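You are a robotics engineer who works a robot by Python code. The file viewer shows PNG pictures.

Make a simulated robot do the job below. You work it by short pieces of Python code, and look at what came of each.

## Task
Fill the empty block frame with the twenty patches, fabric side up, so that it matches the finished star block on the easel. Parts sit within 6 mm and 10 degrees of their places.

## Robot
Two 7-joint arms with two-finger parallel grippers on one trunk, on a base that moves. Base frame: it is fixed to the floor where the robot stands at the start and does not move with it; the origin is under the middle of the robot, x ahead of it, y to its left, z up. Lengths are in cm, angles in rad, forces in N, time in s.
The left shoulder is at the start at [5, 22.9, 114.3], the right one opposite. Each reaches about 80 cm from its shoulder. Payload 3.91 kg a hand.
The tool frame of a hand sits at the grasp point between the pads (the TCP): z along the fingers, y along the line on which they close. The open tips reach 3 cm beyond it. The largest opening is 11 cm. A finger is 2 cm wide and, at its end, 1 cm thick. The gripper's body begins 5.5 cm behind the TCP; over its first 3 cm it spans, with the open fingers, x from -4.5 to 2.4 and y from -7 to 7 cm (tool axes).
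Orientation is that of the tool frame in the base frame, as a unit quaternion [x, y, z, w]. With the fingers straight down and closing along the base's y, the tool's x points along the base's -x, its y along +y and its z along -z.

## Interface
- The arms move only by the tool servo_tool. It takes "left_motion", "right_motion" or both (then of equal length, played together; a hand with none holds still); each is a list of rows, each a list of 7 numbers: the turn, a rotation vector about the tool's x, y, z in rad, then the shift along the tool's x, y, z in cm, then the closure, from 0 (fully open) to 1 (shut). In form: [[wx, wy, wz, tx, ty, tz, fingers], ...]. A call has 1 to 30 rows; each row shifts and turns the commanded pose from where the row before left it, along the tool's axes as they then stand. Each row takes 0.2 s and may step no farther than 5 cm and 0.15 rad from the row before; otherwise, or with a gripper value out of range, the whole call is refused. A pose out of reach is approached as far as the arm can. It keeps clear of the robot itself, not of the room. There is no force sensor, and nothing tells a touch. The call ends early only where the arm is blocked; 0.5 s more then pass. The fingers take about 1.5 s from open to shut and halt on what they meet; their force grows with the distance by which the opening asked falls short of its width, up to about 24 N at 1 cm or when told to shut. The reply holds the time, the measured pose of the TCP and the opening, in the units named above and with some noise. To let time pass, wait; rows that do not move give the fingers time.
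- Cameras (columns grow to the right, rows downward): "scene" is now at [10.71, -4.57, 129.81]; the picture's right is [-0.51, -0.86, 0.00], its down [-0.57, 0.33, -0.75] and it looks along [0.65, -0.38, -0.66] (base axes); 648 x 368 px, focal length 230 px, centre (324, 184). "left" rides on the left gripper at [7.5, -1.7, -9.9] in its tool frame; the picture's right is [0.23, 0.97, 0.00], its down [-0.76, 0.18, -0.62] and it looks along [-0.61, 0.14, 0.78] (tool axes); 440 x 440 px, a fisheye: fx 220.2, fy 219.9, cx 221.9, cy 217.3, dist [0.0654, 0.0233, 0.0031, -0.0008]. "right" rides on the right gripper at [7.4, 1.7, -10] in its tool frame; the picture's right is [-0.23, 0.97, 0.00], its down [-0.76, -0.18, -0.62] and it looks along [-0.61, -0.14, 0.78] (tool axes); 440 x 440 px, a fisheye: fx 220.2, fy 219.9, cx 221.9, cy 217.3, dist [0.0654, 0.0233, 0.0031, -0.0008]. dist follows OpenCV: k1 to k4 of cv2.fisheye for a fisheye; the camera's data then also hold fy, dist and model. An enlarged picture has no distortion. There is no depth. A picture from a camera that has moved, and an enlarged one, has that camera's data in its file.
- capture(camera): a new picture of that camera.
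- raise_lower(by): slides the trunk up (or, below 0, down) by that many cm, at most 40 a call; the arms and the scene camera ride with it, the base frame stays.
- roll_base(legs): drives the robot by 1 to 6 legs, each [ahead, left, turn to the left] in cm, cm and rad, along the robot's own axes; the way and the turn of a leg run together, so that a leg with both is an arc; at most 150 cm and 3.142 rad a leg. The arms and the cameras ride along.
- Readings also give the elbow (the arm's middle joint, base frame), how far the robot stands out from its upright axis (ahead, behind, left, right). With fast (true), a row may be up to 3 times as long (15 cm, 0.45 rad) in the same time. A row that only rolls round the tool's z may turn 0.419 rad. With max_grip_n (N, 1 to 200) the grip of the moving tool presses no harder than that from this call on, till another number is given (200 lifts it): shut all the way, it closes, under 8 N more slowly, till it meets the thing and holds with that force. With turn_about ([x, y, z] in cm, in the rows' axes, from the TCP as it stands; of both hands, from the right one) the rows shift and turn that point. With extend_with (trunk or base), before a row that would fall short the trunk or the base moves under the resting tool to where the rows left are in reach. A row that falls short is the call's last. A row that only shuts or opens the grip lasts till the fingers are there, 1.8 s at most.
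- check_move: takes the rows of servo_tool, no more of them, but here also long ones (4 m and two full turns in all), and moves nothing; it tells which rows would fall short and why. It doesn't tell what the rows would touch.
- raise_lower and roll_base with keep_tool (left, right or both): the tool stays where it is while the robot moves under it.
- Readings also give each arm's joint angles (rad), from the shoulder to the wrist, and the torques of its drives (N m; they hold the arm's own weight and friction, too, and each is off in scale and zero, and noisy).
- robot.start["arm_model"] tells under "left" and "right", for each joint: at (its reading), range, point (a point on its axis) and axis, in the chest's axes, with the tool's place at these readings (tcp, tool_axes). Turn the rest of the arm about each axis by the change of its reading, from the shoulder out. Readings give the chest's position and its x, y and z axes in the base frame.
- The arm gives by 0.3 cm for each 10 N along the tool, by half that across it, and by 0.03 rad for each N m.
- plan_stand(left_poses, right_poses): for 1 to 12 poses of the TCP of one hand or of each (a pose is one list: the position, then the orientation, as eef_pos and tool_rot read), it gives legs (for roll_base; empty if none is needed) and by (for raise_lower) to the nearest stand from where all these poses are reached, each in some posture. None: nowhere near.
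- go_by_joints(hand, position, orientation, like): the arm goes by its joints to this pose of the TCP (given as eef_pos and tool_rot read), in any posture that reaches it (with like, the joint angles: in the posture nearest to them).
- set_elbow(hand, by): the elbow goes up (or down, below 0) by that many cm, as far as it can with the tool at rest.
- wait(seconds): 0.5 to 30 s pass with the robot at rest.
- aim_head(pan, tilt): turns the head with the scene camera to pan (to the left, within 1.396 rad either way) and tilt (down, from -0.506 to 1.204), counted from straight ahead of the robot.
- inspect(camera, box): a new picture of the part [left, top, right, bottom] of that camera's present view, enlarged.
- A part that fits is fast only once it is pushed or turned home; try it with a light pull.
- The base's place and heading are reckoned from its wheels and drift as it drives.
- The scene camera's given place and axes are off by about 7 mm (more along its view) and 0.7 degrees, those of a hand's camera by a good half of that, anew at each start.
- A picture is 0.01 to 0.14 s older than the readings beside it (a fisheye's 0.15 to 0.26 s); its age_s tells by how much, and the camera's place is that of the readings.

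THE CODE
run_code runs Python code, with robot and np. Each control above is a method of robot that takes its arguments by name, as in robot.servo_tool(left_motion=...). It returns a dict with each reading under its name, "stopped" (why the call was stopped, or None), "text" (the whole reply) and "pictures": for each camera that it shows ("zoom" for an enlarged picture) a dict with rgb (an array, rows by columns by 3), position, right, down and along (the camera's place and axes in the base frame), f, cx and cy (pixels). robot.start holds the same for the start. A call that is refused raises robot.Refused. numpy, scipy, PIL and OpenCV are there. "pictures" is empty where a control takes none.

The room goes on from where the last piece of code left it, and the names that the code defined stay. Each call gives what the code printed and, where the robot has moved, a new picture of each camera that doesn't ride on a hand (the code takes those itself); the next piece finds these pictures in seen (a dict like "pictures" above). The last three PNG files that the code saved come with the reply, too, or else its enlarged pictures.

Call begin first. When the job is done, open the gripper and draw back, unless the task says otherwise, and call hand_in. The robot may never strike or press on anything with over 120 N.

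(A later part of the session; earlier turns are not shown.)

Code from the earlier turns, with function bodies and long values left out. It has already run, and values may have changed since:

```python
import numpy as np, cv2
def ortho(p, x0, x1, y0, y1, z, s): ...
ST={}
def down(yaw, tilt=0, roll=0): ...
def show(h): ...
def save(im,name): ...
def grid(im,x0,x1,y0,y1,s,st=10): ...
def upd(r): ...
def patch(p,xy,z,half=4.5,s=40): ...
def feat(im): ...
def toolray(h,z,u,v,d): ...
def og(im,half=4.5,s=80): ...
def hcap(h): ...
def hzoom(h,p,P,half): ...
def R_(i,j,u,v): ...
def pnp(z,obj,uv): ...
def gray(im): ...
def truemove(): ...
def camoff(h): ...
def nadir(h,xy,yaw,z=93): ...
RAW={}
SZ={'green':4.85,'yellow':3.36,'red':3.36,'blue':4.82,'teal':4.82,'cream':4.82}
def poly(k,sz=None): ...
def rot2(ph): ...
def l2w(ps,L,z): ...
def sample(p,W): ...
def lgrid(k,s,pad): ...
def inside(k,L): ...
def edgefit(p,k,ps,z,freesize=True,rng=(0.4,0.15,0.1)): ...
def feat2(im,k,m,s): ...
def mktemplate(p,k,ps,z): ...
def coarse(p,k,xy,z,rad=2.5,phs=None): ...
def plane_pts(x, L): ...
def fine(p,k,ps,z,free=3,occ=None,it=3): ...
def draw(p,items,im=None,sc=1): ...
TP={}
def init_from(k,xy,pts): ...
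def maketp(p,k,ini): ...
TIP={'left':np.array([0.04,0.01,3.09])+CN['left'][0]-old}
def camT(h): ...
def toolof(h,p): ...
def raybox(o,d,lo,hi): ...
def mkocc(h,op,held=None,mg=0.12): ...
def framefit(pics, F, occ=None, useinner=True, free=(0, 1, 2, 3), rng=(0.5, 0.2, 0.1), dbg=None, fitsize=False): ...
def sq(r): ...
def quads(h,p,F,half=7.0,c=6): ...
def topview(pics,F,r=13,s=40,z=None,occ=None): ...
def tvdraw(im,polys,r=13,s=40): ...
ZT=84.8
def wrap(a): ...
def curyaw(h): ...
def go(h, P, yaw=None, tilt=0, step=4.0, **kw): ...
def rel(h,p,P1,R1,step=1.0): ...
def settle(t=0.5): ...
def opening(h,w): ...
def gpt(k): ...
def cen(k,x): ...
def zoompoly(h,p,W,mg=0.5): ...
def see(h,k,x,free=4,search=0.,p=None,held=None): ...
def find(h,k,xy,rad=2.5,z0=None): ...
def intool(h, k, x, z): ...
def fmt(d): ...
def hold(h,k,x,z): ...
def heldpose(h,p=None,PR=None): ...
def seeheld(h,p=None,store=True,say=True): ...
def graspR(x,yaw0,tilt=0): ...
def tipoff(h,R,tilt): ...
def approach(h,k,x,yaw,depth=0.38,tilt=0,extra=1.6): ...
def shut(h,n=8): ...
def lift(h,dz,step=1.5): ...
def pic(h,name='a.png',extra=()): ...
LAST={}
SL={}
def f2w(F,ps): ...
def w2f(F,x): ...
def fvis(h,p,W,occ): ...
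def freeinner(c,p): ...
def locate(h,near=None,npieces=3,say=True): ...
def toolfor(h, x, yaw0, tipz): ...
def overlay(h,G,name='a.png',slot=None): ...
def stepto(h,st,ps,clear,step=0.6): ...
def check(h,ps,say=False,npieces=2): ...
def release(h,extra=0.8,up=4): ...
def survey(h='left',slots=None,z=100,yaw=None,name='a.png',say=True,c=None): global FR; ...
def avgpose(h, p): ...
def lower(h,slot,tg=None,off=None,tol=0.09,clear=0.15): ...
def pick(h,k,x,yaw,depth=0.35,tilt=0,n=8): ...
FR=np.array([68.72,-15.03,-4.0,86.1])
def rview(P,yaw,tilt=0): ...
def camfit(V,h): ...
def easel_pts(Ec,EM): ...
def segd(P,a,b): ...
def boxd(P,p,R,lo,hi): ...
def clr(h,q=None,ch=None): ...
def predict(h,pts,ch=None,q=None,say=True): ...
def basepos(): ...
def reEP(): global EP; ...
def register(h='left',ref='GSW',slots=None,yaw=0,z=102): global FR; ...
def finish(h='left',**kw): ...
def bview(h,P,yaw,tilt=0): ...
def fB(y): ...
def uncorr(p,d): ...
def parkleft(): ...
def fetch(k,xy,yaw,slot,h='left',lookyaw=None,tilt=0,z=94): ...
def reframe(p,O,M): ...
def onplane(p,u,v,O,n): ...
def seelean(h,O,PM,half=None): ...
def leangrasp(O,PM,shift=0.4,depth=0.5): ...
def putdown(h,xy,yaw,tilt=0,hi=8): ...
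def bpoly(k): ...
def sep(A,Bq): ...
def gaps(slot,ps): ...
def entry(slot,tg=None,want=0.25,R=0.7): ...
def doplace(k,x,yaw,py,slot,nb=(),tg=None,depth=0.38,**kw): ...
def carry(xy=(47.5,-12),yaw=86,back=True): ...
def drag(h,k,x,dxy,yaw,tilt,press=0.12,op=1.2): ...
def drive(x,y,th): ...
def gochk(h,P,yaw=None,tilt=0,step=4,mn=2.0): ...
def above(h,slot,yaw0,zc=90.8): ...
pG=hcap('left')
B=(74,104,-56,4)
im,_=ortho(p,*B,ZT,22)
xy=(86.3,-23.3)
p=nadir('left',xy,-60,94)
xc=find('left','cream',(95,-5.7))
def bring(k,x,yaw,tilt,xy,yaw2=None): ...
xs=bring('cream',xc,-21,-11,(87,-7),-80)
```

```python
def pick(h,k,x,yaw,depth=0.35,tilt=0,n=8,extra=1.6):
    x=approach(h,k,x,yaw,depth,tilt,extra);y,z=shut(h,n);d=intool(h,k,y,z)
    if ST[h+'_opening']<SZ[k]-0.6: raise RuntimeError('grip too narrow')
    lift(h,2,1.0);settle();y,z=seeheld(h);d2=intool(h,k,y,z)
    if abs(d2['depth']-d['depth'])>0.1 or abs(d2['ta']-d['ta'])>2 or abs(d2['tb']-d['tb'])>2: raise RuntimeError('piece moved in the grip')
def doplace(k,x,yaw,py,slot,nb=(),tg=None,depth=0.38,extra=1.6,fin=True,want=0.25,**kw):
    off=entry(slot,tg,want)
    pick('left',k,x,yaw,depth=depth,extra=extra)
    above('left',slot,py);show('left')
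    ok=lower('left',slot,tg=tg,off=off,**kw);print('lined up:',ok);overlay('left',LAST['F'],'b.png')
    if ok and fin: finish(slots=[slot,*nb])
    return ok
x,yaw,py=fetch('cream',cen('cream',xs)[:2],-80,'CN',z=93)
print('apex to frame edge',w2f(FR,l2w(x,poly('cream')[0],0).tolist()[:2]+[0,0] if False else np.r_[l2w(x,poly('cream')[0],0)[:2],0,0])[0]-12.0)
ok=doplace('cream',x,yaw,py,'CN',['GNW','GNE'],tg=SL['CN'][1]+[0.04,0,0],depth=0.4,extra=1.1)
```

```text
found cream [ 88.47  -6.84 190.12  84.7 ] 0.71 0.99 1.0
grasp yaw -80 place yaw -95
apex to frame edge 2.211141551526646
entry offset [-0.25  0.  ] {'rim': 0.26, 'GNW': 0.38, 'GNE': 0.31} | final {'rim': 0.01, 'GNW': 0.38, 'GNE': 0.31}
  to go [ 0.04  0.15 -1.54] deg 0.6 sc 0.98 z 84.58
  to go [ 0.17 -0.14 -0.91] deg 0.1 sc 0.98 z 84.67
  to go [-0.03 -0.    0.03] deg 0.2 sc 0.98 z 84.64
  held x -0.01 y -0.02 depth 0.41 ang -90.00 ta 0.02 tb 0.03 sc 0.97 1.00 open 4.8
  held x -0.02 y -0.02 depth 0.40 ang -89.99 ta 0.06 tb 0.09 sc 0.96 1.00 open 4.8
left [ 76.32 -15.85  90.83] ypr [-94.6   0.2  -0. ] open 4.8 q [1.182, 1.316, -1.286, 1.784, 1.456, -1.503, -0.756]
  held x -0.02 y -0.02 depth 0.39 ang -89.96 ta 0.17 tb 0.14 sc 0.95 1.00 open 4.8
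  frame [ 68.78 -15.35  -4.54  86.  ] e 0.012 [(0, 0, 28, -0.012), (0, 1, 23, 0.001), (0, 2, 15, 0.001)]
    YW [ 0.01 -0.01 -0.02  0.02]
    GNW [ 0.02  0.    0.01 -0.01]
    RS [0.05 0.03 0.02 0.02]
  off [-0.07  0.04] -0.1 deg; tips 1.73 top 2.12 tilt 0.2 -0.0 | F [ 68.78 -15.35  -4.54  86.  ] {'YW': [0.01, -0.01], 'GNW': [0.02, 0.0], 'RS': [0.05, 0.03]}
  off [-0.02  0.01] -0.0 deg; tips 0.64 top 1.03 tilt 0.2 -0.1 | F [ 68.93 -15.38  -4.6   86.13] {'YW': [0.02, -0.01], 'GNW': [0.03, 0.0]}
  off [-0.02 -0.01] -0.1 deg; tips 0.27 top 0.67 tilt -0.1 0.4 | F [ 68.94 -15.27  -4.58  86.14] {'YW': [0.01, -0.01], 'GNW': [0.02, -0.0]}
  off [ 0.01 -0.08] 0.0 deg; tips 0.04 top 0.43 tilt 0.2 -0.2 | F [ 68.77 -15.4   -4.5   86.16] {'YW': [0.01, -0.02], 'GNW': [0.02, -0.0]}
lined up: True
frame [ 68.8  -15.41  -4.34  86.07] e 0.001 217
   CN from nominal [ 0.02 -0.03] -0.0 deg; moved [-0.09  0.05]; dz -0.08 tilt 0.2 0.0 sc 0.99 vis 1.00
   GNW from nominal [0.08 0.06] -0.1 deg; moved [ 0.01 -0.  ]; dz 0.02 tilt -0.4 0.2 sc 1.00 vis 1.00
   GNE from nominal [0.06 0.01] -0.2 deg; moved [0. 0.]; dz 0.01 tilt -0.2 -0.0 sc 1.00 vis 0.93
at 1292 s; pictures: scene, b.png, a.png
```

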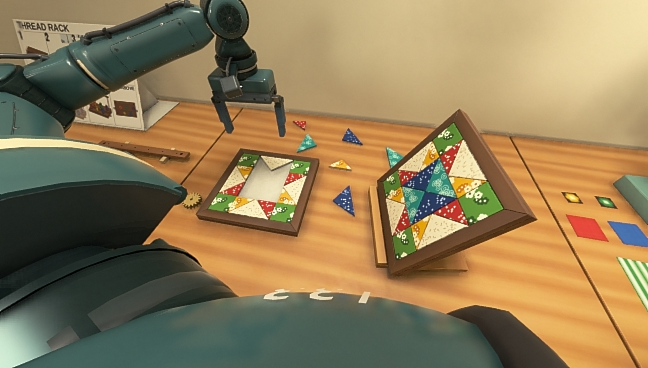

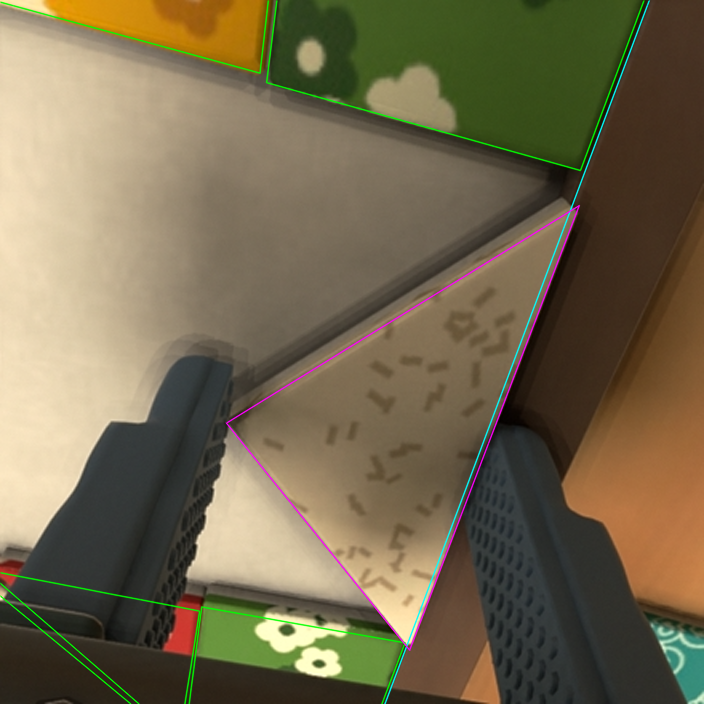

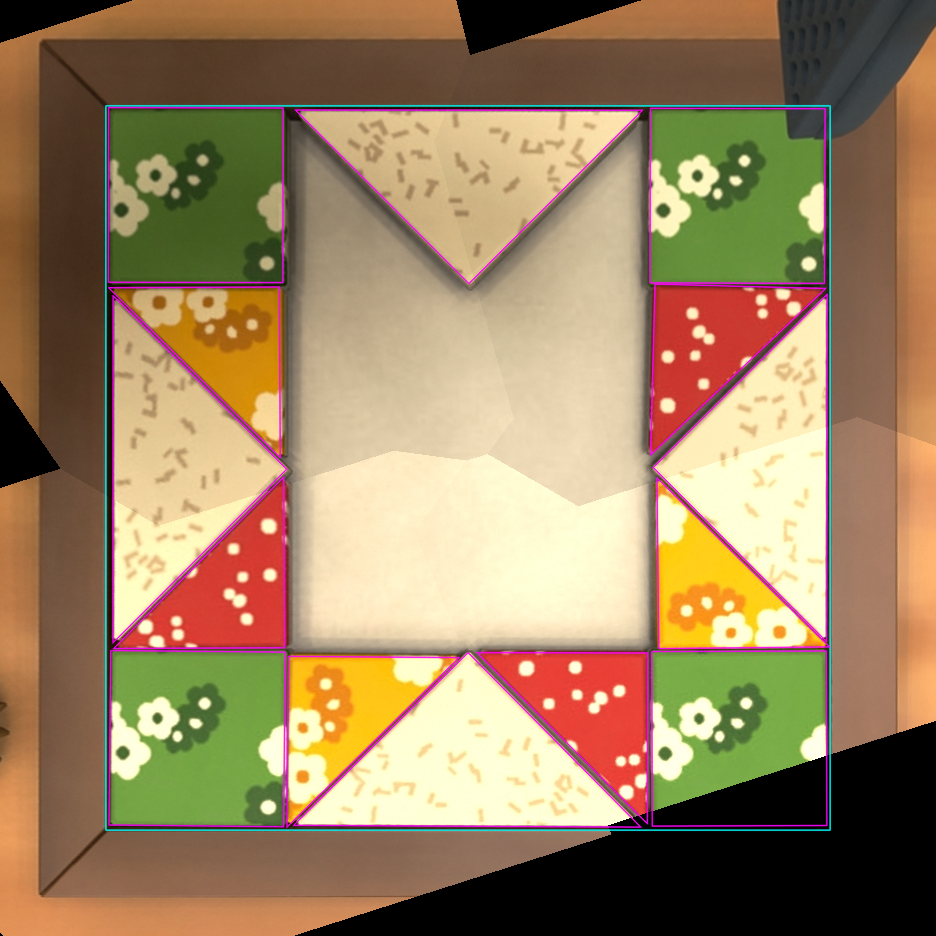

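```python
x,yaw,py=fetch('yellow',(79.5,-34.1),84,'YN',z=93)
ok=doplace('yellow',x,yaw,py,'YN',['CN','GNE'])
assert ok
print(gochk('left',[92,-22,96],48,-24));settle()
xr=find('left','red',(98.1,-19.6))
R=down(xr[2]+90,-24);P=l2w(xr,gpt('red'),84.3)-R.apply(TIP['left']);predict('left',[(P+[0,0,4],wrap(xr[2]+90),-24),(P,wrap(xr[2]+90),-24)]);
```

```text
found yellow [ 78.29 -34.31 354.2   84.75] 0.95 1.0 1.0
grasp yaw 84 place yaw -49
entry offset [-0.45  0.2 ] {'rim': 0.58, 'GNE': 0.26, 'RE': 0.39, 'CN': 0.26} | final {'rim': 0.13, 'GNE': 0.06, 'RE': 0.27, 'CN': 0.08}
  to go [-0.08  0.16 -1.25] deg 0.2 sc 0.99 z 84.66
  to go [ 0.07 -0.04 -0.74] deg 0.2 sc 0.99 z 84.79
  to go [ 0.08 -0.   -0.07] deg 0.2 sc 0.99 z 84.75
  to go [ 0.05 -0.02  0.05] deg 0.6 sc 0.99 z 84.73
  held x -0.02 y -0.01 depth 0.42 ang -89.65 ta 0.67 tb 0.01 sc 0.99 1.00 open 3.35
  held x -0.02 y -0.02 depth 0.41 ang -89.64 ta 0.74 tb 0.00 sc 0.99 1.00 open 3.35
left [ 74.87 -19.74  90.9 ] ypr [-48.9  -0.2  -0.1] open 3.35 q [1.18, 1.25, -1.281, 1.843, 1.433, -1.52, 0.164]
  held x -0.03 y -0.01 depth 0.39 ang -89.66 ta 0.68 tb 0.11 sc 0.99 1.00 open 3.35
  frame [ 68.87 -15.42  -4.42  86.11] e 0.001 [(0, 0, 46, 0.001), (0, 1, 40, 0.001), (0, 3, 45, -0.0)]
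    YW [-0.01 -0.03 -0.03  0.02]
    YE [ 0.01  0.01 -0.09  0.02]
    CE [ 0.01 -0.02 -0.04 -0.04]
  off [ 0.17 -0.3 ] 0.2 deg; tips 1.73 top 2.09 tilt 0.7 0.3 | F [ 68.87 -15.42  -4.42  86.11] {'YW': [-0.01, -0.03], 'YE': [0.01, 0.01], 'CE': [0.01, -0.02]}
  off [ 0.02 -0.03] -0.2 deg; tips 0.69 top 1.07 tilt 0.6 0.2 | F [ 68.87 -15.4   -4.51  86.22] {'YW': [-0.02, -0.06], 'YE': [0.01, -0.01]}
  off [-0.1   0.05] 0.3 deg; tips 0.24 top 0.63 tilt 0.4 -0.2 | F [ 68.75 -15.21  -4.42  86.08] {'YW': [-0.01, -0.03], 'YE': [0.02, 0.01]}
  off [0.12 0.06] -0.3 deg; tips 0.22 top 0.60 tilt 0.8 0.1 | F [ 68.8  -15.44  -4.39  86.11] {'YE': [0.02, 0.03], 'CE': [0.01, -0.0]}
  off [-0.05  0.02] 0.3 deg; tips 0.23 top 0.63 tilt 0.5 0.2 | F [ 68.96 -15.25  -4.51  86.16] {'YE': [-0.0, -0.01], 'CE': [-0.01, -0.04]}
lined up: True
frame [ 68.83 -15.41  -4.5   86.08] e 0.001 214
   YN from nominal [ 0.07 -0.05] 1.0 deg; moved [-0.03 -0.  ]; dz 0.05 tilt 0.4 0.1 sc 1.00 vis 1.00
   CN from nominal [0.07 0.04] 0.1 deg; moved [0.05 0.06]; dz -0.04 tilt 0.1 0.1 sc 0.99 vis 1.00
   GNE from nominal [0.06 0.02] -0.2 deg; moved [-0.  0.]; dz 0.04 tilt -0.0 -0.1 sc 1.00 vis 0.94
18.9
found red [ 97.57 -18.73 319.2   84.72] 0.95 1.0 1.0
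[ 98.  -20.8  91.2] 49.20279110502713 [-24] err 0.0 [ 1.36  0.57 -1.31  0.64  0.94 -1.43  1.39] elbow [ 66. -14. 111.] {'upper': 30.9, 'fore': 26.2, 'wrist': 27.0, 'body': 29.4, 'cam': 21.5, 'fing': 31.4}
[ 98.  -20.8  87.2] 49.20279110502713 [-24] err 0.0 [ 1.31  0.53 -1.32  0.55  0.94 -1.34  1.39] elbow [ 65. -15. 109.] {'upper': 28.9, 'fore': 24.4, 'wrist': 25.4, 'body': 27.8, 'cam': 19.9, 'fing': 30.3}
at 1328 s; pictures: scene, b.png, a.png
```

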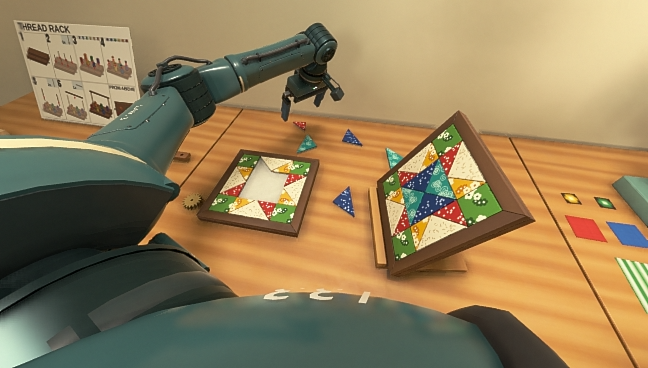

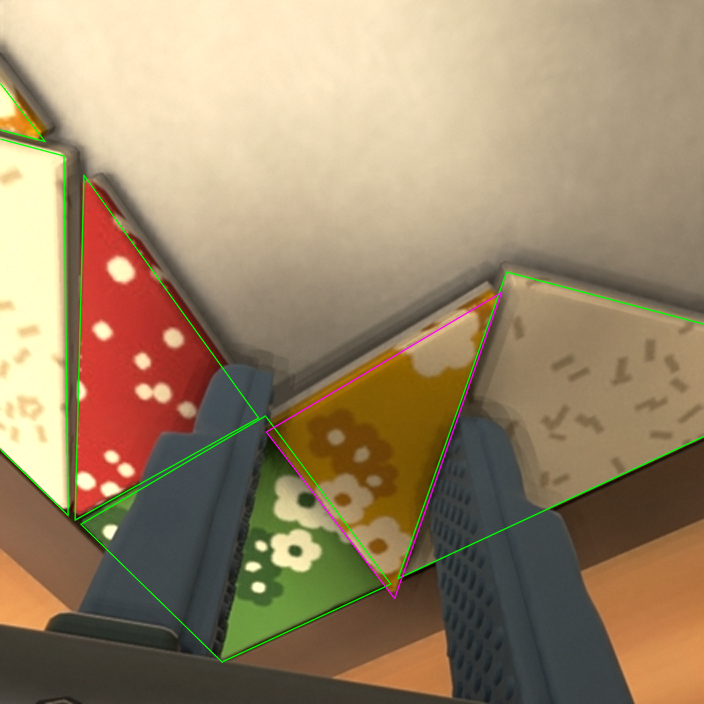

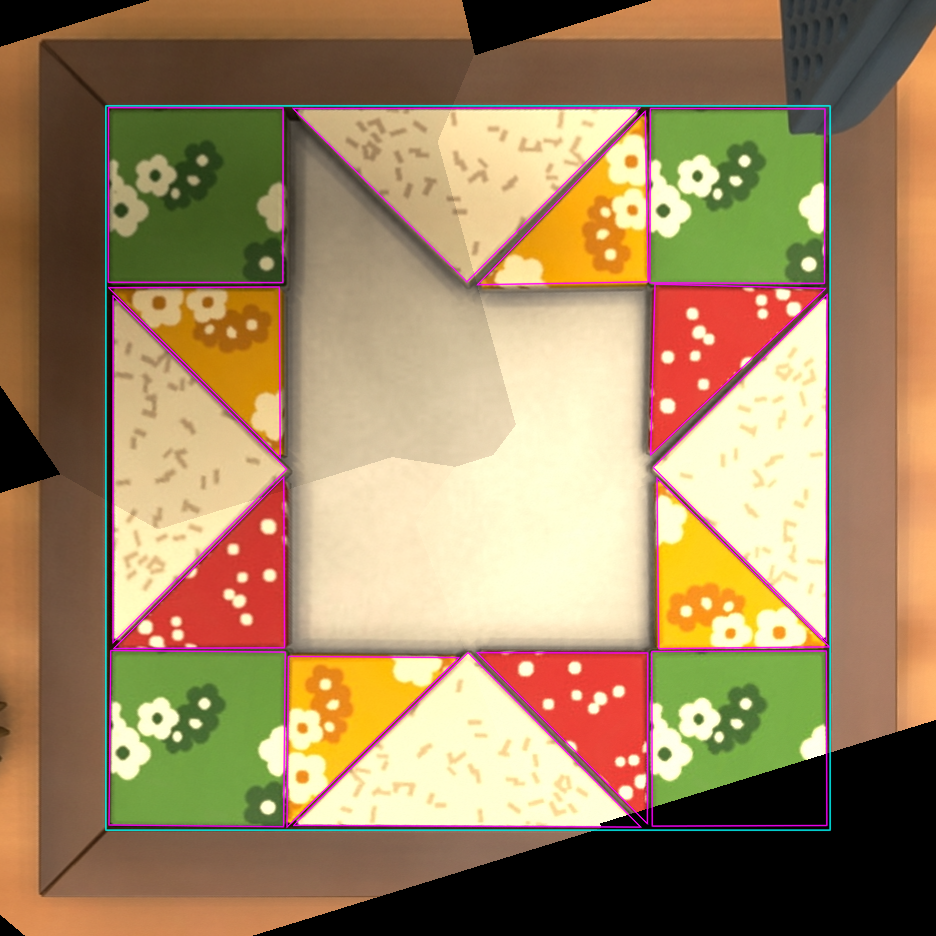

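```python
print(gochk('left',[93,-19,93],-10,-24))
c=drag('left','red',xr,np.array([-10,6.]),-10,-24,press=0.33)
print(gochk('left',[90,-15,96],-10,-10));settle()
p=hcap('left');B=(80,104,-30,-2);im,_=ortho(p,*B,ZT,28);save(grid(im,*B,28,5),'a.png')
```

```text
19.7
clear 24.4 24.3
[ 97.57 -18.7  319.25  84.73] 1.0 0.78
27.0
at 1349 s; pictures: scene, a.png
```

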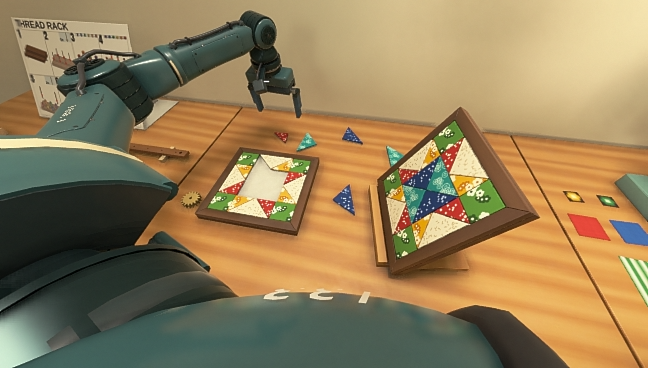

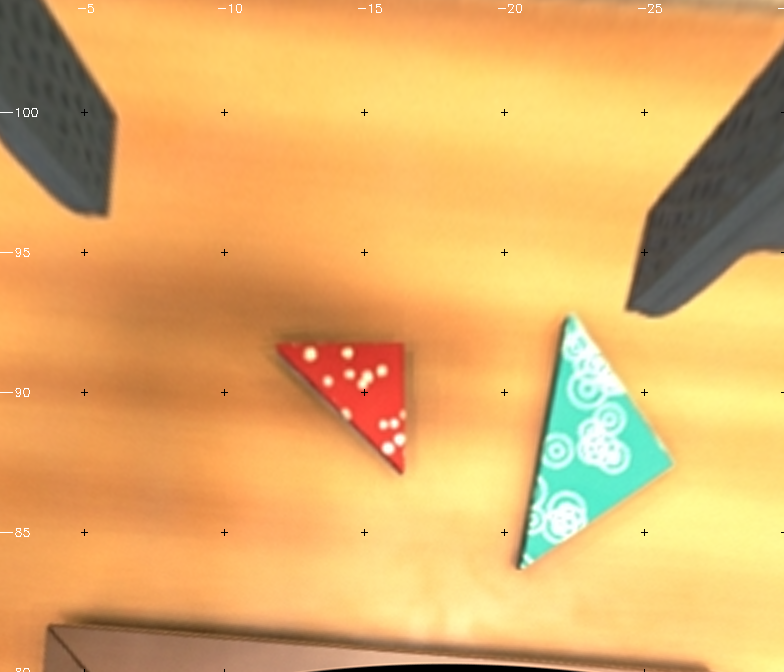

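```python
x,yaw,py=fetch('red',(90.2,-14.9),-135,'RN',z=93)
py=40.5
ok=doplace('red',x,yaw,py,'RN',['CN','GNW','YN'],tg=SL['RN'][1]+[0.04,0.05,0])
```

```text
found red [ 89.64 -14.09 315.68  84.74] 0.99 1.0 1.0
grasp yaw -134 place yaw 40
entry offset [-0.37 -0.17] {'rim': 0.46, 'GNW': 0.27, 'YW': 0.37, 'CN': 0.26, 'YN': 0.54} | final {'rim': 0.09, 'GNW': 0.09, 'YW': 0.35, 'CN': 0.11}
  to go [-0.07  0.03 -1.58] deg 0.5 sc 1.00 z 84.76
  to go [ 0.02  0.1  -0.56] deg 0.3 sc 1.00 z 84.61
  to go [-0.03  0.01 -0.01] deg 0.3 sc 1.00 z 84.72
  held x -0.03 y -0.01 depth 0.36 ang 90.09 ta -0.26 tb 0.01 sc 1.00 1.00 open 3.32
  held x -0.03 y -0.01 depth 0.36 ang 90.09 ta -0.22 tb -0.03 sc 1.00 1.00 open 3.32
left [ 75.1  -12.03  91.06] ypr [40.9  0.2 -0.2] open 3.32 q [1.052, 1.428, -1.185, 1.82, 1.473, -1.464, 1.538]
  held x -0.03 y -0.00 depth 0.39 ang 90.09 ta -0.28 tb 0.00 sc 1.00 1.00 open 3.32
  frame [ 68.94 -15.41  -4.56  86.12] e 0.001 [(0, 0, 41, -0.0), (0, 1, 43, -0.001), (0, 2, 21, -0.0), (0, 3, 19, -0.001)]
    YN [-0.02  0.01 -0.05  0.05]
    RW [-0.01  0.    0.01 -0.01]
    YS [ 0.01 -0.01 -0.05  0.01]
  off [-0.26 -0.  ] 0.4 deg; tips 1.81 top 2.22 tilt -0.5 0.2 | F [ 68.94 -15.41  -4.56  86.12] {'YN': [-0.02, 0.01], 'RW': [-0.01, 0.0], 'YS': [0.01, -0.01]}
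  off [-0.03 -0.06] -0.2 deg; tips 0.72 top 1.10 tilt -0.1 -0.1 | F [ 68.87 -15.43  -4.42  86.08] {'YN': [-0.02, 0.01], 'RW': [-0.0, 0.02]}
  off [0.05 0.01] 0.3 deg; tips 0.14 top 0.52 tilt -0.1 0.0 | F [ 68.81 -15.47  -4.5   86.16] {'YN': [-0.01, 0.0], 'RW': [0.01, -0.0]}
  off [0.05 0.05] -0.2 deg; tips 0.15 top 0.54 tilt -0.5 0.3 | F [ 68.89 -15.31  -4.45  86.08] {'YN': [-0.01, 0.01], 'RW': [0.01, -0.0]}
lined up: True
frame [ 68.8  -15.31  -4.41  86.12] e 0.001 215
   RN from nominal [0.21 0.19] -0.1 deg; moved [-0.03  0.02]; dz 0.05 tilt 0.0 0.1 sc 1.00 vis 1.00
   CN from nominal [0.07 0.03] 0.1 deg; moved [-0.   -0.01]; dz -0.06 tilt 0.2 0.1 sc 0.99 vis 1.00
   GNW from nominal [0.07 0.07] -0.1 deg; moved [-0.01  0.  ]; dz -0.00 tilt -0.3 0.2 sc 1.00 vis 1.00
   YN from nominal [ 0.07 -0.06] 0.9 deg; moved [ 0. -0.]; dz 0.05 tilt 0.4 0.1 sc 1.00 vis 1.00
at 1382 s; pictures: scene, b.png, a.png
```

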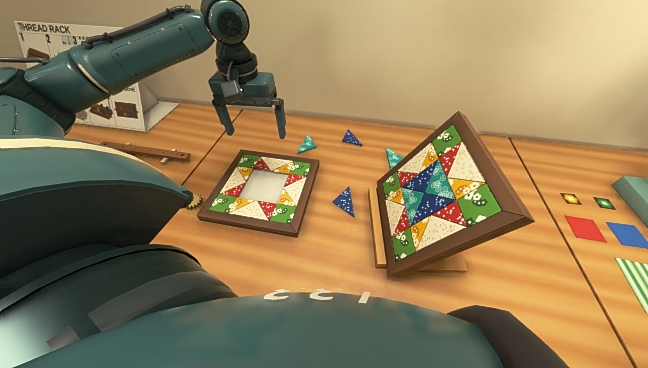

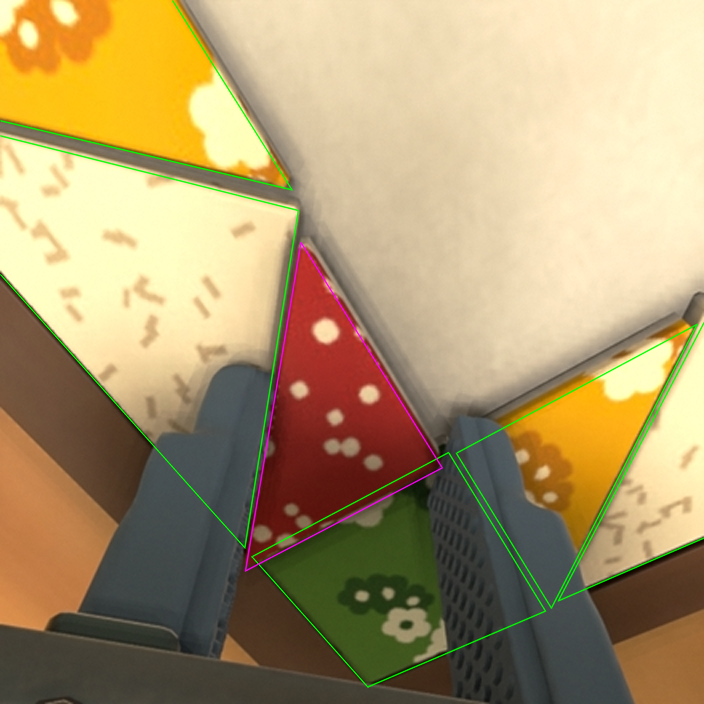

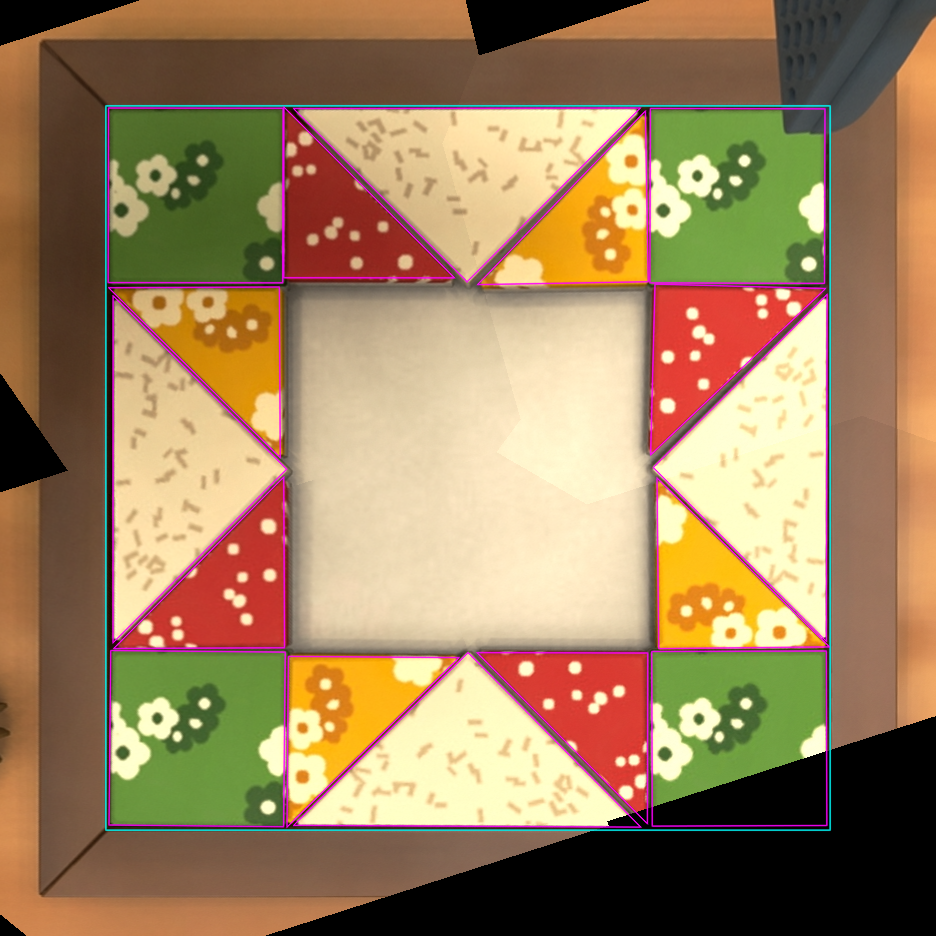

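```python
x,yaw,py=fetch('blue',(67.2,-36.4),10,'ME',z=93)
ok=doplace('blue',x,yaw,py,'ME',['CE','RE','YE'],tg=np.array([-0.05,-5.10,90.]),depth=0.38)
```

```text
found blue [ 67.49 -38.02  99.93  84.67] 0.97 1.0 1.0
grasp yaw 10 place yaw -4
entry offset [0.   0.28] {'GNE': 0.5, 'GSE': 0.39, 'RS': 0.33, 'CE': 0.34, 'YE': 0.42, 'RE': 0.25, 'YN': 0.46} | final {'GNE': 0.43, 'GSE': 0.29, 'RS': 0.33, 'CE': 0.07, 'YE': 0.15, 'RE': -0.03, 'YN': 0.46}
  to go [ 0.03  0.07 -1.49] deg 0.3 sc 1.00 z 84.65
  to go [ 0.    0.11 -0.77] deg 0.2 sc 1.00 z 84.74
  to go [ 0.02 -0.05 -0.01] deg 0.5 sc 1.00 z 84.78
  held x -0.02 y -0.02 depth 0.36 ang 89.92 ta 0.28 tb 0.27 sc 1.00 1.00 open 4.78
  held x -0.02 y -0.02 depth 0.37 ang 89.92 ta 0.25 tb 0.29 sc 1.00 1.00 open 4.78
left [ 68.58 -17.98  90.95] ypr [-4.5  0.2 -0.1] open 4.78 q [0.99, 1.401, -1.154, 2.091, 1.415, -1.482, 1.037]
  held x -0.02 y -0.02 depth 0.36 ang 89.92 ta 0.32 tb 0.25 sc 1.00 1.00 open 4.78
  frame [ 68.88 -15.38  -4.47  86.07] e 0.001 [(0, 1, 66, 0.0), (0, 2, 65, 0.0), (0, 3, 54, 0.0)]
    RS [-0.01 -0.   -0.03 -0.  ]
    YE [-0.02 -0.01 -0.02  0.01]
    CS [-0.01 -0.01  0.03 -0.05]
  off [-0.15 -0.14] 0.1 deg; tips 1.65 top 2.00 tilt 0.3 0.5 | F [ 68.88 -15.38  -4.47  86.07] {'RS': [-0.01, -0.0], 'YE': [-0.02, -0.01], 'CS': [-0.01, -0.01]}
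  off [-0.08 -0.01] 0.1 deg; tips 0.87 top 1.22 tilt 0.3 0.1 | F [ 68.94 -15.52  -4.55  86.21] {'RS': [-0.01, 0.0], 'YE': [-0.01, 0.0]}
  off [-0.07  0.03] 0.1 deg; tips 0.23 top 0.59 tilt 0.2 -0.1 | F [ 68.81 -15.27  -4.51  86.09] {'RS': [-0.02, 0.01], 'YE': [-0.02, 0.02]}
  off [ 0.02 -0.08] 0.2 deg; tips 0.23 top 0.58 tilt 0.2 0.5 | F [ 68.83 -15.35  -4.53  86.19] {'RS': [-0.01, -0.0], 'YE': [-0.01, -0.0]}
lined up: True
frame [ 68.75 -15.39  -4.46  86.08] e 0.000 218
   ME from nominal [-0.04 -0.2 ] -0.2 deg; moved [-0.01  0.05]; dz 0.02 tilt -0.4 0.0 sc 1.00 vis 1.00
   CE from nominal [ 0.02 -0.06] 0.1 deg; moved [ 0.02 -0.02]; dz -0.04 tilt -0.1 0.2 sc 1.00 vis 1.00
   RE from nominal [ 0.17 -0.14] -0.1 deg; moved [ 0.03 -0.06]; dz 0.08 tilt -0.1 0.0 sc 1.00 vis 1.00
   YE from nominal [-0.07 -0.21] 0.6 deg; moved [ 0. -0.]; dz 0.09 tilt -0.8 -0.3 sc 1.00 vis 1.00
at 1407 s; pictures: scene, b.png, a.png
```

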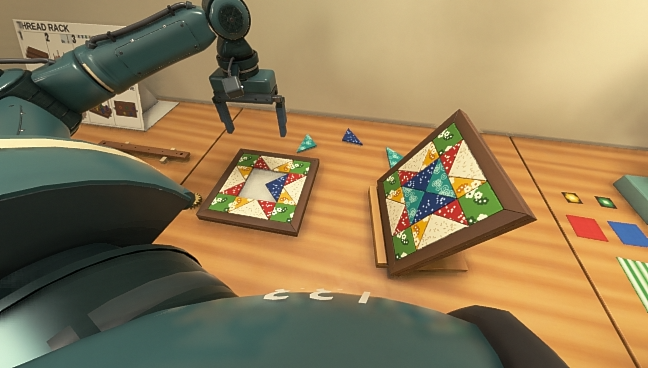

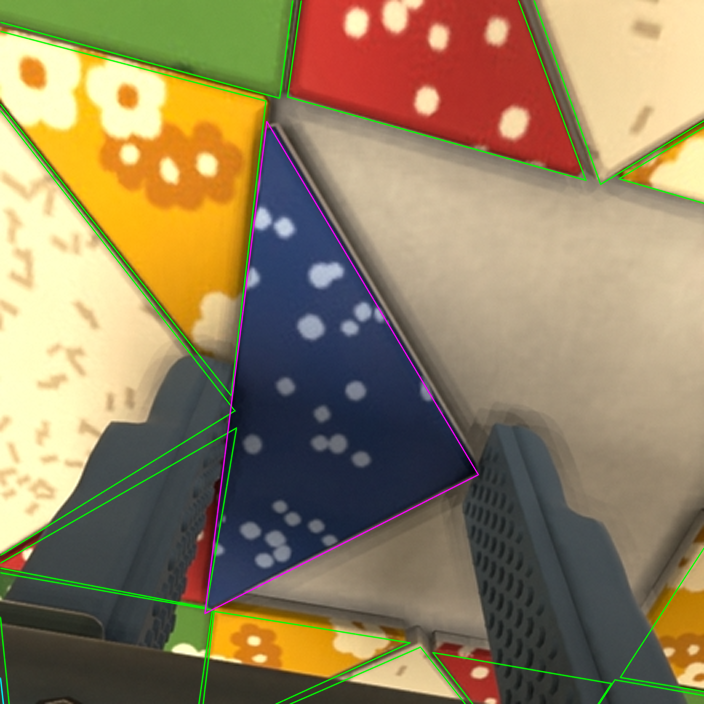

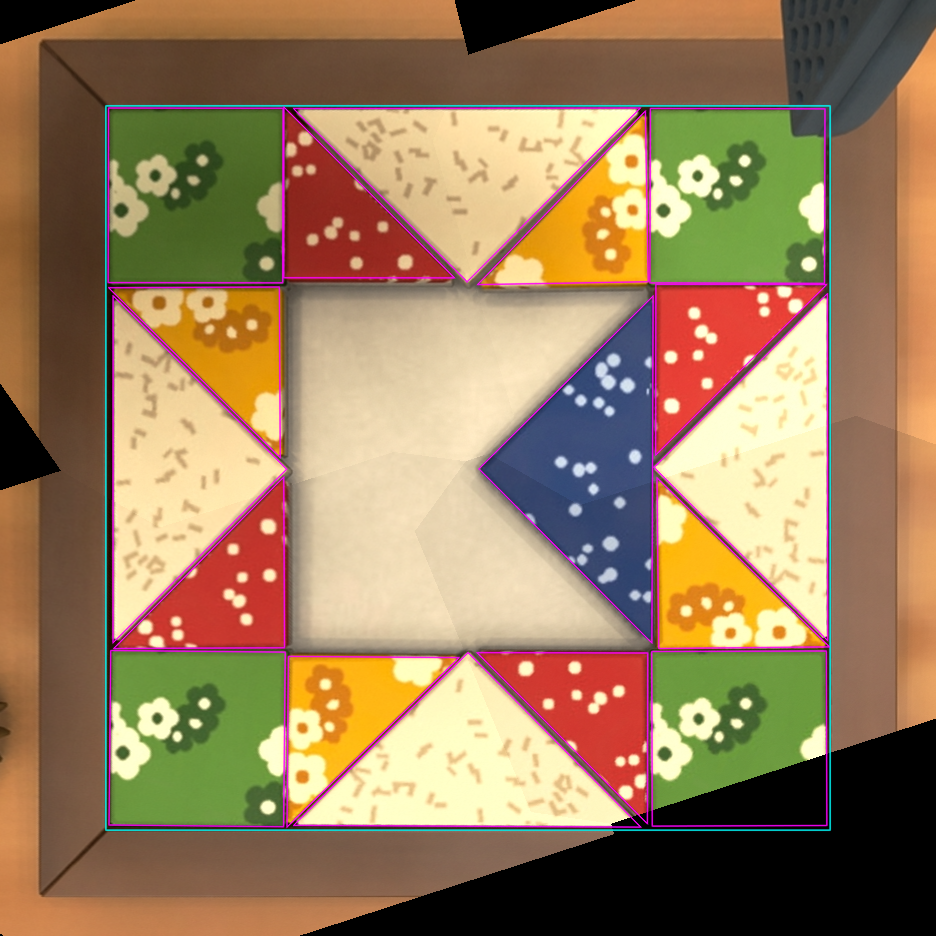

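```python
x,yaw,py=fetch('teal',(88.2,-23.1),-11,'MS',z=93)
ok=doplace('teal',x,yaw,py,'MS',['CS','RS','YS','ME'],tg=np.array([-5.11,-0.04,0.]),depth=0.38)
```

```text
found teal [ 88.42 -21.56 259.4   84.73] 0.93 1.0 1.0
grasp yaw -11 place yaw 86
entry offset [0.25 0.13] {'GSW': 0.33, 'GSE': 0.51, 'CS': 0.29, 'YS': 0.37, 'RS': 0.27, 'RW': 0.25, 'ME': 0.26} | final {'GSW': 0.35, 'GSE': 0.3, 'CS': 0.04, 'YS': 0.12, 'RS': 0.02, 'RW': 0.37, 'YE': 0.49, 'ME': 0.35}
  to go [ 0.1  -0.14 -1.6 ] deg 0.3 sc 1.00 z 84.67
  to go [ 0.08  0.14 -0.65] deg 0.5 sc 1.00 z 84.63
  to go [-0.18 -0.07 -0.  ] deg 0.2 sc 1.00 z 84.70
  to go [-0.05  0.06  0.03] deg 0.3 sc 1.00 z 84.62
  held x 0.09 y -0.02 depth 0.41 ang -89.48 ta -0.06 tb -0.23 sc 1.00 1.00 open 4.82
  held x 0.09 y -0.02 depth 0.41 ang -89.47 ta -0.06 tb -0.23 sc 1.00 1.00 open 4.82
left [ 66.16 -15.11  90.9 ] ypr [85.9  0.1  0.2] open 4.82 q [0.852, 1.545, -1.03, 2.19, 1.456, -1.436, 2.588]
  held x 0.09 y -0.02 depth 0.41 ang -89.47 ta -0.06 tb -0.23 sc 1.00 1.00 open 4.82
  frame [ 68.89 -15.5   -4.52  86.15] e 0.000 [(0, 0, 52, 0.0), (0, 2, 73, 0.001), (0, 3, 79, -0.0)]
    YE [-0.02 -0.    0.01  0.04]
    ME [-0.02 -0.01  0.04  0.01]
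    GSE [-0.03 -0.   -0.06 -0.01]
  off [-0.36 -0.18] 0.0 deg; tips 1.67 top 2.09 tilt -0.2 -0.3 | F [ 68.89 -15.5   -4.52  86.15] {'YE': [-0.02, -0.0], 'ME': [-0.02, -0.01], 'GSE': [-0.03, -0.0]}
  off [0.09 0.13] -0.0 deg; tips 0.83 top 1.25 tilt -0.2 -0.3 | F [ 68.91 -15.36  -4.48  86.2 ] {'ME': [-0.02, -0.0], 'YE': [-0.01, 0.0]}
  off [0.01 0.01] 0.0 deg; tips 0.84 top 1.24 tilt 0.3 -0.2 | F [ 68.86 -15.39  -4.52  86.18] {'YE': [-0.02, -0.0], 'ME': [-0.03, -0.01]}
  off [-0.07 -0.08] -0.0 deg; tips 0.05 top 0.47 tilt -0.2 -0.3 | F [ 68.88 -15.46  -4.47  86.14] {'YE': [-0.02, -0.0], 'ME': [-0.02, -0.01]}
  off [-0.02  0.03] -0.0 deg; tips 0.17 top 0.58 tilt -0.1 -0.3 | F [ 68.95 -15.47  -4.59  86.1 ] {'YE': [-0.02, -0.0], 'ME': [-0.03, -0.01]}
lined up: True
frame [ 68.8  -15.39  -4.4   86.12] e 0.000 217
   MS from nominal [-0.14 -0.05] 0.1 deg; moved [ 0.06 -0.04]; dz -0.08 tilt 0.1 0.2 sc 1.00 vis 1.00
   CS from nominal [-0.02  0.  ] -0.2 deg; moved [ 0.01 -0.01]; dz -0.06 tilt -0.1 0.2 sc 1.00 vis 1.00
   RS from nominal [-0.08 -0.07] 0.0 deg; moved [-0.01 -0.  ]; dz 0.04 tilt -0.3 0.2 sc 1.00 vis 0.97
   YS from nominal [-0.17  0.07] -0.4 deg; moved [ 0.   -0.01]; dz 0.08 tilt -0.1 -0.0 sc 1.00 vis 1.00
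   ME from nominal [-0.04 -0.21] -0.2 deg; moved [-0.   -0.01]; dz 0.01 tilt -0.2 -0.0 sc 1.00 vis 1.00
at 1438 s; pictures: scene, b.png, a.png
```

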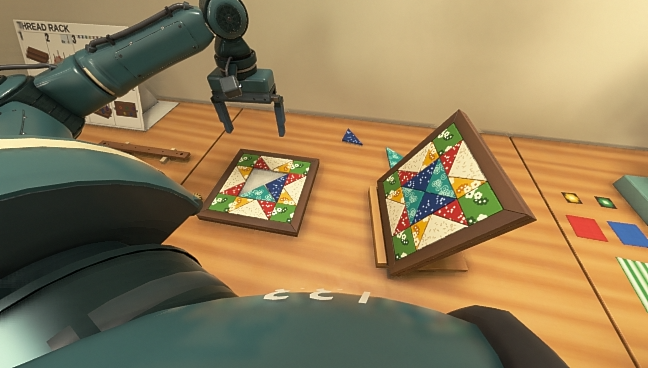

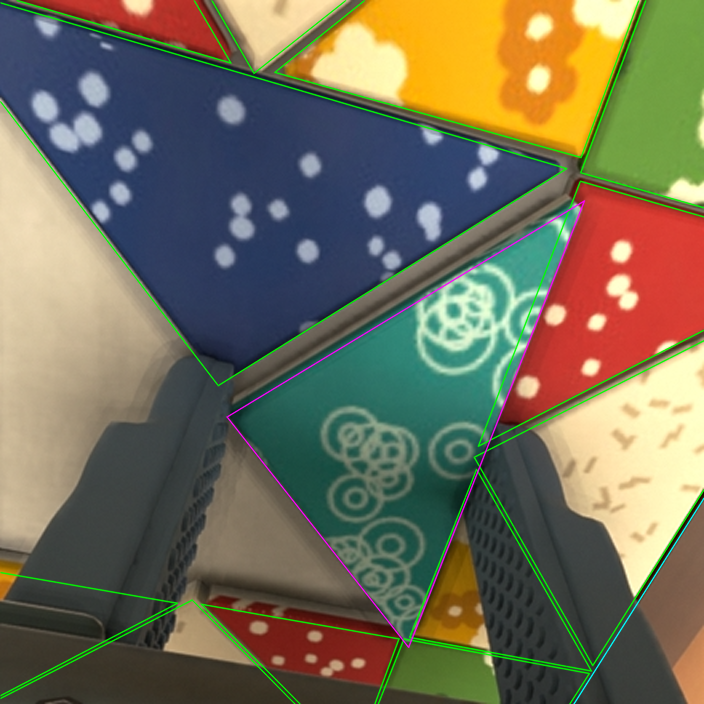

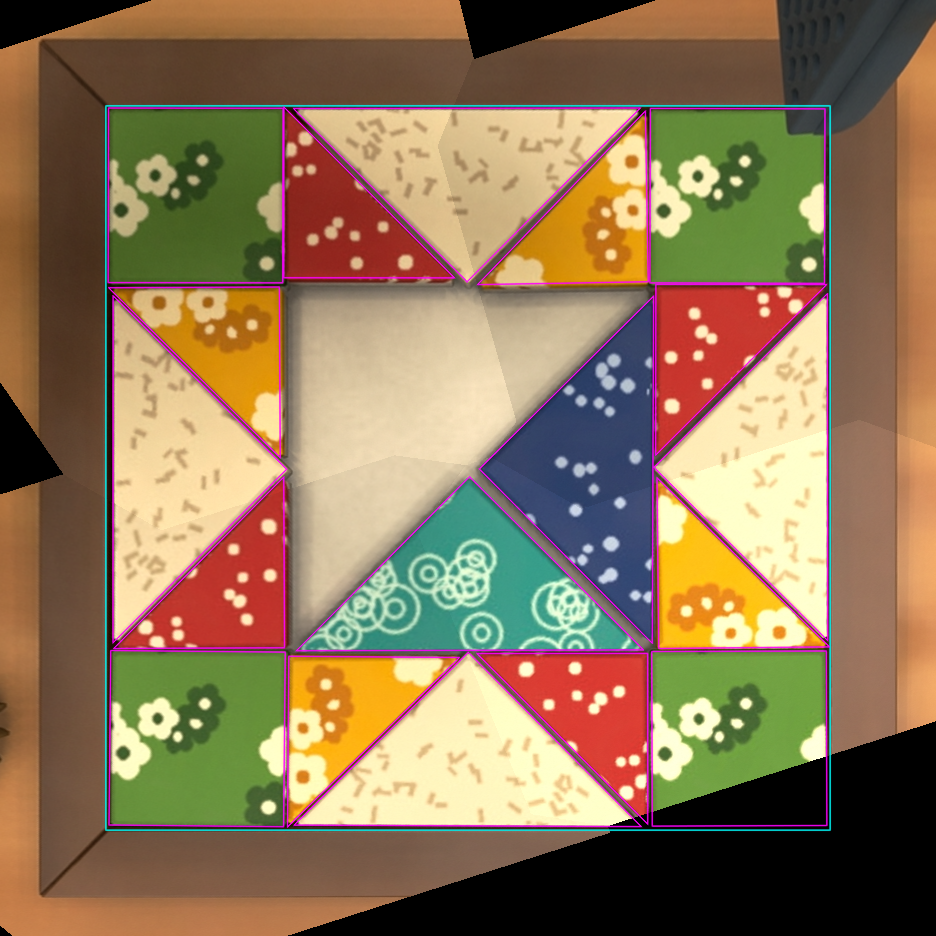

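```python
print(gochk('left',[88,-33,95],35,-13));settle()
xb=find('left','blue',(92.7,-36.3))
xsb=bring('blue',xb,35,-13,(88,-14),10)
print(gochk('left',[86,-38,96],-60,-5));settle()
xt=find('left','teal',(85,-49.5))
for yaw,t in((xt[2]-90-360,8),(xt[2]-90-360,0),(xt[2]+90-360,0),(xt[2]+90-360,-8)):
    R=down(yaw,t);P=l2w(xt,gpt('teal'),84.2)-R.apply(TIP['left']);print(yaw,t);predict('left',[([86,-38,95],(yaw-60)/2),([86,-38,95],yaw),(P+[0,0,4],yaw,t),(P,yaw,t)])
```

```text
9.5
found blue [ 93.66 -38.15 120.67  84.88] 0.98 1.0 1.0
  to go [ 0.23 -0.21 -1.8 ] deg 0.3 sc 1.00 z 84.71
  to go [-0.08  0.04 -1.21] deg 0.4 sc 1.00 z 84.75
  to go [-0.1   0.01  0.04] deg 0.1 sc 1.00 z 84.56
  held x -0.05 y -0.02 depth 0.54 ang 90.29 ta -0.31 tb 12.78 sc 1.00 1.00 open 4.76
  held x -0.05 y -0.02 depth 0.54 ang 90.30 ta -0.33 tb 12.75 sc 1.00 1.00 open 4.76
left [ 92.15 -36.4   89.27] ypr [ 30.7 -12.9   0. ] open 4.76 q [1.269, 0.377, -1.086, 0.752, 0.895, -1.541, 1.271]
{'upper': 24.9, 'fore': 15.6, 'wrist': 15.0, 'body': 17.3, 'cam': 9.4, 'fing': 19.0}
  clear 10.5 23.4
  top above rest 1.23
  top above rest -0.17
  lies at [ 88.22 -15.67  99.44  84.63] 1.0
10.2
found teal [ 84.59 -48.2  274.9   84.65] 0.29 1.0 0.09
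-175.09715776072784 8
[ 86 -38  95] -117.54857888036392 [] err 0.0 [ 1.38  0.51 -1.21  1.02  1.29 -1.7  -1.16] elbow [ 66. -16. 111.] {'upper': 29.6, 'fore': 17.1, 'wrist': 13.5, 'body': 12.3, 'cam': 19.0, 'fing': 11.8}
[ 86 -38  95] -175.09715776072784 [] err 0.0 [ 1.4   0.52 -1.26  1.02  1.33 -1.68 -2.16] elbow [ 66. -16. 111.] {'upper': 30.1, 'fore': 17.1, 'wrist': 13.5, 'body': 10.0, 'cam': 17.4, 'fing': 12.1}
[ 84.3 -50.6  91.3] -175.09715776072784 [8] err 0.0 [ 1.39  0.17 -1.35  0.77  1.19 -1.52 -2.04] elbow [ 64. -26. 110.] {'upper': 21.4, 'fore': 4.1, 'wrist': 3.5, 'body': 4.4, 'cam': 10.2, 'fing': 8.4}
[ 84.3 -50.6  87.3] -175.09715776072784 [8] err 0.0 [ 1.34  0.15 -1.36  0.72  1.17 -1.44 -2.06] elbow [ 64. -27. 109.] {'upper': 20.1, 'fore': 2.9, 'wrist': 2.9, 'body': 4.4, 'cam': 10.1, 'fing': 8.3}
-175.09715776072784 0
[ 86 -38  95] -117.54857888036392 [] err 0.0 [ 1.38  0.51 -1.21  1.02  1.29 -1.7  -1.16] elbow [ 66. -16. 111.] {'upper': 29.6, 'fore': 17.1, 'wrist': 13.5, 'body': 12.3, 'cam': 19.0, 'fing': 11.8}
[ 86 -38  95] -175.09715776072784 [] err 0.0 [ 1.4   0.52 -1.26  1.02  1.33 -1.68 -2.16] elbow [ 66. -16. 111.] {'upper': 30.1, 'fore': 17.1, 'wrist': 13.5, 'body': 10.0, 'cam': 17.4, 'fing': 12.1}
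[ 84.8 -50.6  91.3] -175.09715776072784 [0] err 0.0 [ 1.43  0.05 -1.31  0.45  1.28 -1.55 -2.24] elbow [ 63. -30. 111.] {'upper': 19.0, 'fore': 6.2, 'wrist': 5.4, 'body': 6.3, 'cam': 12.8, 'fing': 9.5}
[ 84.8 -50.6  87.3] -175.09715776072784 [0] err 0.0 [ 1.38 -0.   -1.32  0.33  1.27 -1.47 -2.29] elbow [ 62. -31. 110.] {'upper': 17.0, 'fore': 4.6, 'wrist': 5.3, 'body': 6.2, 'cam': 12.7, 'fing': 9.5}
4.902842239272161 0
[ 86 -38  95] -27.54857888036392 [] err 0.0 [ 1.33  0.5  -1.1   1.02  1.2  -1.75  0.4 ] elbow [ 66. -16. 109.] {'upper': 28.6, 'fore': 17.1, 'wrist': 13.5, 'body': 10.0, 'cam': 13.2, 'fing': 10.1}
[ 86 -38  95] 4.902842239272161 [] err 0.0 [ 1.31  0.49 -1.06  1.02  1.16 -1.77  0.96] elbow [ 66. -17. 109.] {'upper': 28.1, 'fore': 17.1, 'wrist': 13.5, 'body': 11.3, 'cam': 8.8, 'fing': 12.1}
[ 84.8 -50.6  91.3] 4.902842239272161 [0] err 0.0 [ 1.39  0.03 -1.12  0.43  1.09 -1.59  0.88] elbow [ 63. -30. 111.] {'upper': 18.3, 'fore': 6.2, 'wrist': 5.4, 'body': 7.8, 'cam': 0.0, 'fing': 9.6}
[ 84.8 -50.6  87.3] 4.902842239272161 [0] err 0.0 [ 1.35 -0.02 -1.13  0.31  1.08 -1.49  0.82] elbow [ 62. -32. 110.] {'upper': 16.5, 'fore': 4.6, 'wrist': 5.4, 'body': 7.8, 'cam': 0.0, 'fing': 9.6}
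4.902842239272161 -8
[ 86 -38  95] -27.54857888036392 [] err 0.0 [ 1.33  0.5  -1.1   1.02  1.2  -1.75  0.4 ] elbow [ 66. -16. 109.] {'upper': 28.6, 'fore': 17.1, 'wrist': 13.5, 'body': 10.0, 'cam': 13.2, 'fing': 10.1}
[ 86 -38  95] 4.902842239272161 [] err 0.0 [ 1.31  0.49 -1.06  1.02  1.16 -1.77  0.96] elbow [ 66. -17. 109.] {'upper': 28.1, 'fore': 17.1, 'wrist': 13.5, 'body': 11.3, 'cam': 8.8, 'fing': 12.1}
[ 84.4 -50.6  91.3] 4.902842239272161 [-8] err 0.0 [ 1.33  0.15 -1.16  0.76  1.01 -1.58  1.07] elbow [ 64. -27. 109.] {'upper': 20.2, 'fore': 4.2, 'wrist': 3.5, 'body': 6.0, 'cam': 0.0, 'fing': 8.5}
[ 84.4 -50.6  87.3] 4.902842239272161 [-8] err 0.0 [ 1.27  0.13 -1.18  0.71  0.99 -1.5   1.05] elbow [ 63. -27. 107.] {'upper': 19.0, 'fore': 2.9, 'wrist': 3.0, 'body': 5.9, 'cam': 0.0, 'fing': 8.4}
at 1461 s; pictures: scene, 3144_zoom.png, 3148_zoom.png, 3149_zoom.png
```

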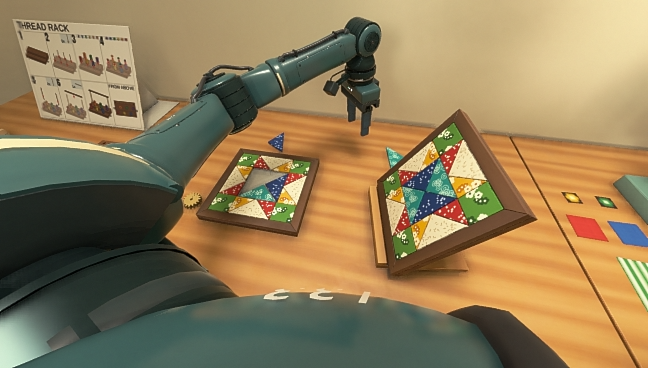

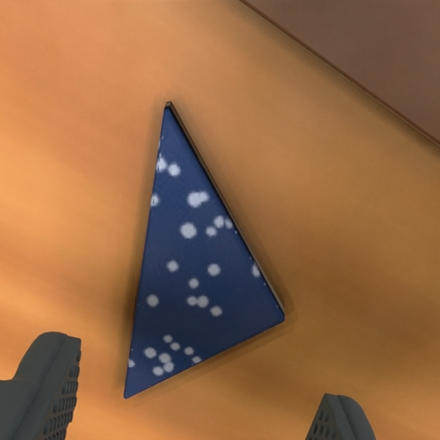

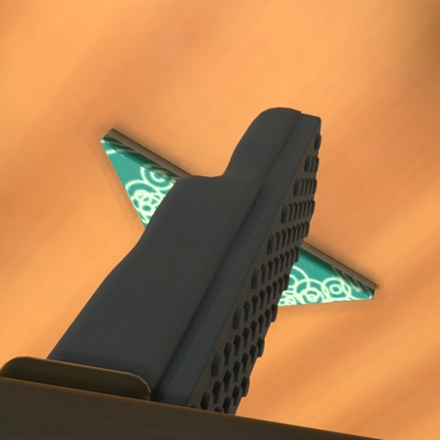

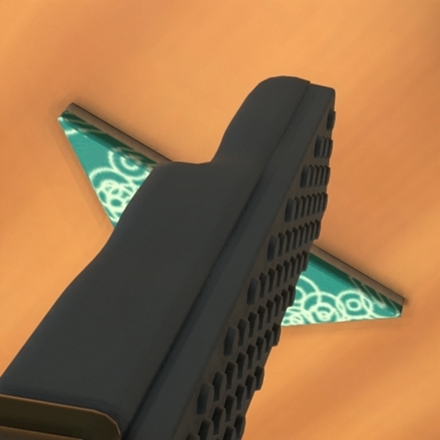

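```python
opening('left',11.05)
print(gochk('left',[86,-38,95],-175),gochk('left',[85,-48,93],-175,5,step=2.5));settle()
xt=find('left','teal',(84.7,-49.8))
pick('left','teal',xt,-175,depth=0.62,tilt=5,n=10);show('left');print(clr('left'))
print(gochk('left',[87,-36,89.7],-175,5,step=2))
xst=putdown('left',(88,-29),-110,5,hi=2)
```

```text
9.8 5.4
found teal [ 84.56 -48.06 274.8   84.62] 0.86 1.0 1.0
  to go [-0.02  0.25 -1.53] deg 0.3 sc 1.00 z 84.69
  to go [-0.06 -0.12 -1.05] deg 0.4 sc 0.99 z 84.73
  to go [-0.01  0.04 -0.18] deg 0.4 sc 0.99 z 84.69
  to go [-0.02 -0.05 -0.03] deg 0.2 sc 0.99 z 84.69
  held x 0.02 y -0.01 depth 0.47 ang 90.15 ta -0.02 tb -4.97 sc 0.99 1.00 open 4.78
  held x 0.02 y -0.01 depth 0.47 ang 90.15 ta -0.02 tb -4.96 sc 0.99 1.00 open 4.78
left [ 84.42 -50.43  89.35] ypr [-1.751e+02  4.900e+00  1.000e-01] open 4.78 q [1.375, 0.143, -1.347, 0.668, 1.225, -1.494, -2.103]
{'upper': 20.3, 'fore': 4.6, 'wrist': 4.1, 'body': 5.1, 'cam': 11.2, 'fing': 8.8}
6.2
  clear 15.2 15.2
  top above rest 0.92
  top above rest 0.13
  lies at [ 86.51 -28.55 -20.07  84.63] 1.0
at 1489 s; pictures: scene, 3189_zoom.png, 3193_zoom.png, 3199_zoom.png
```

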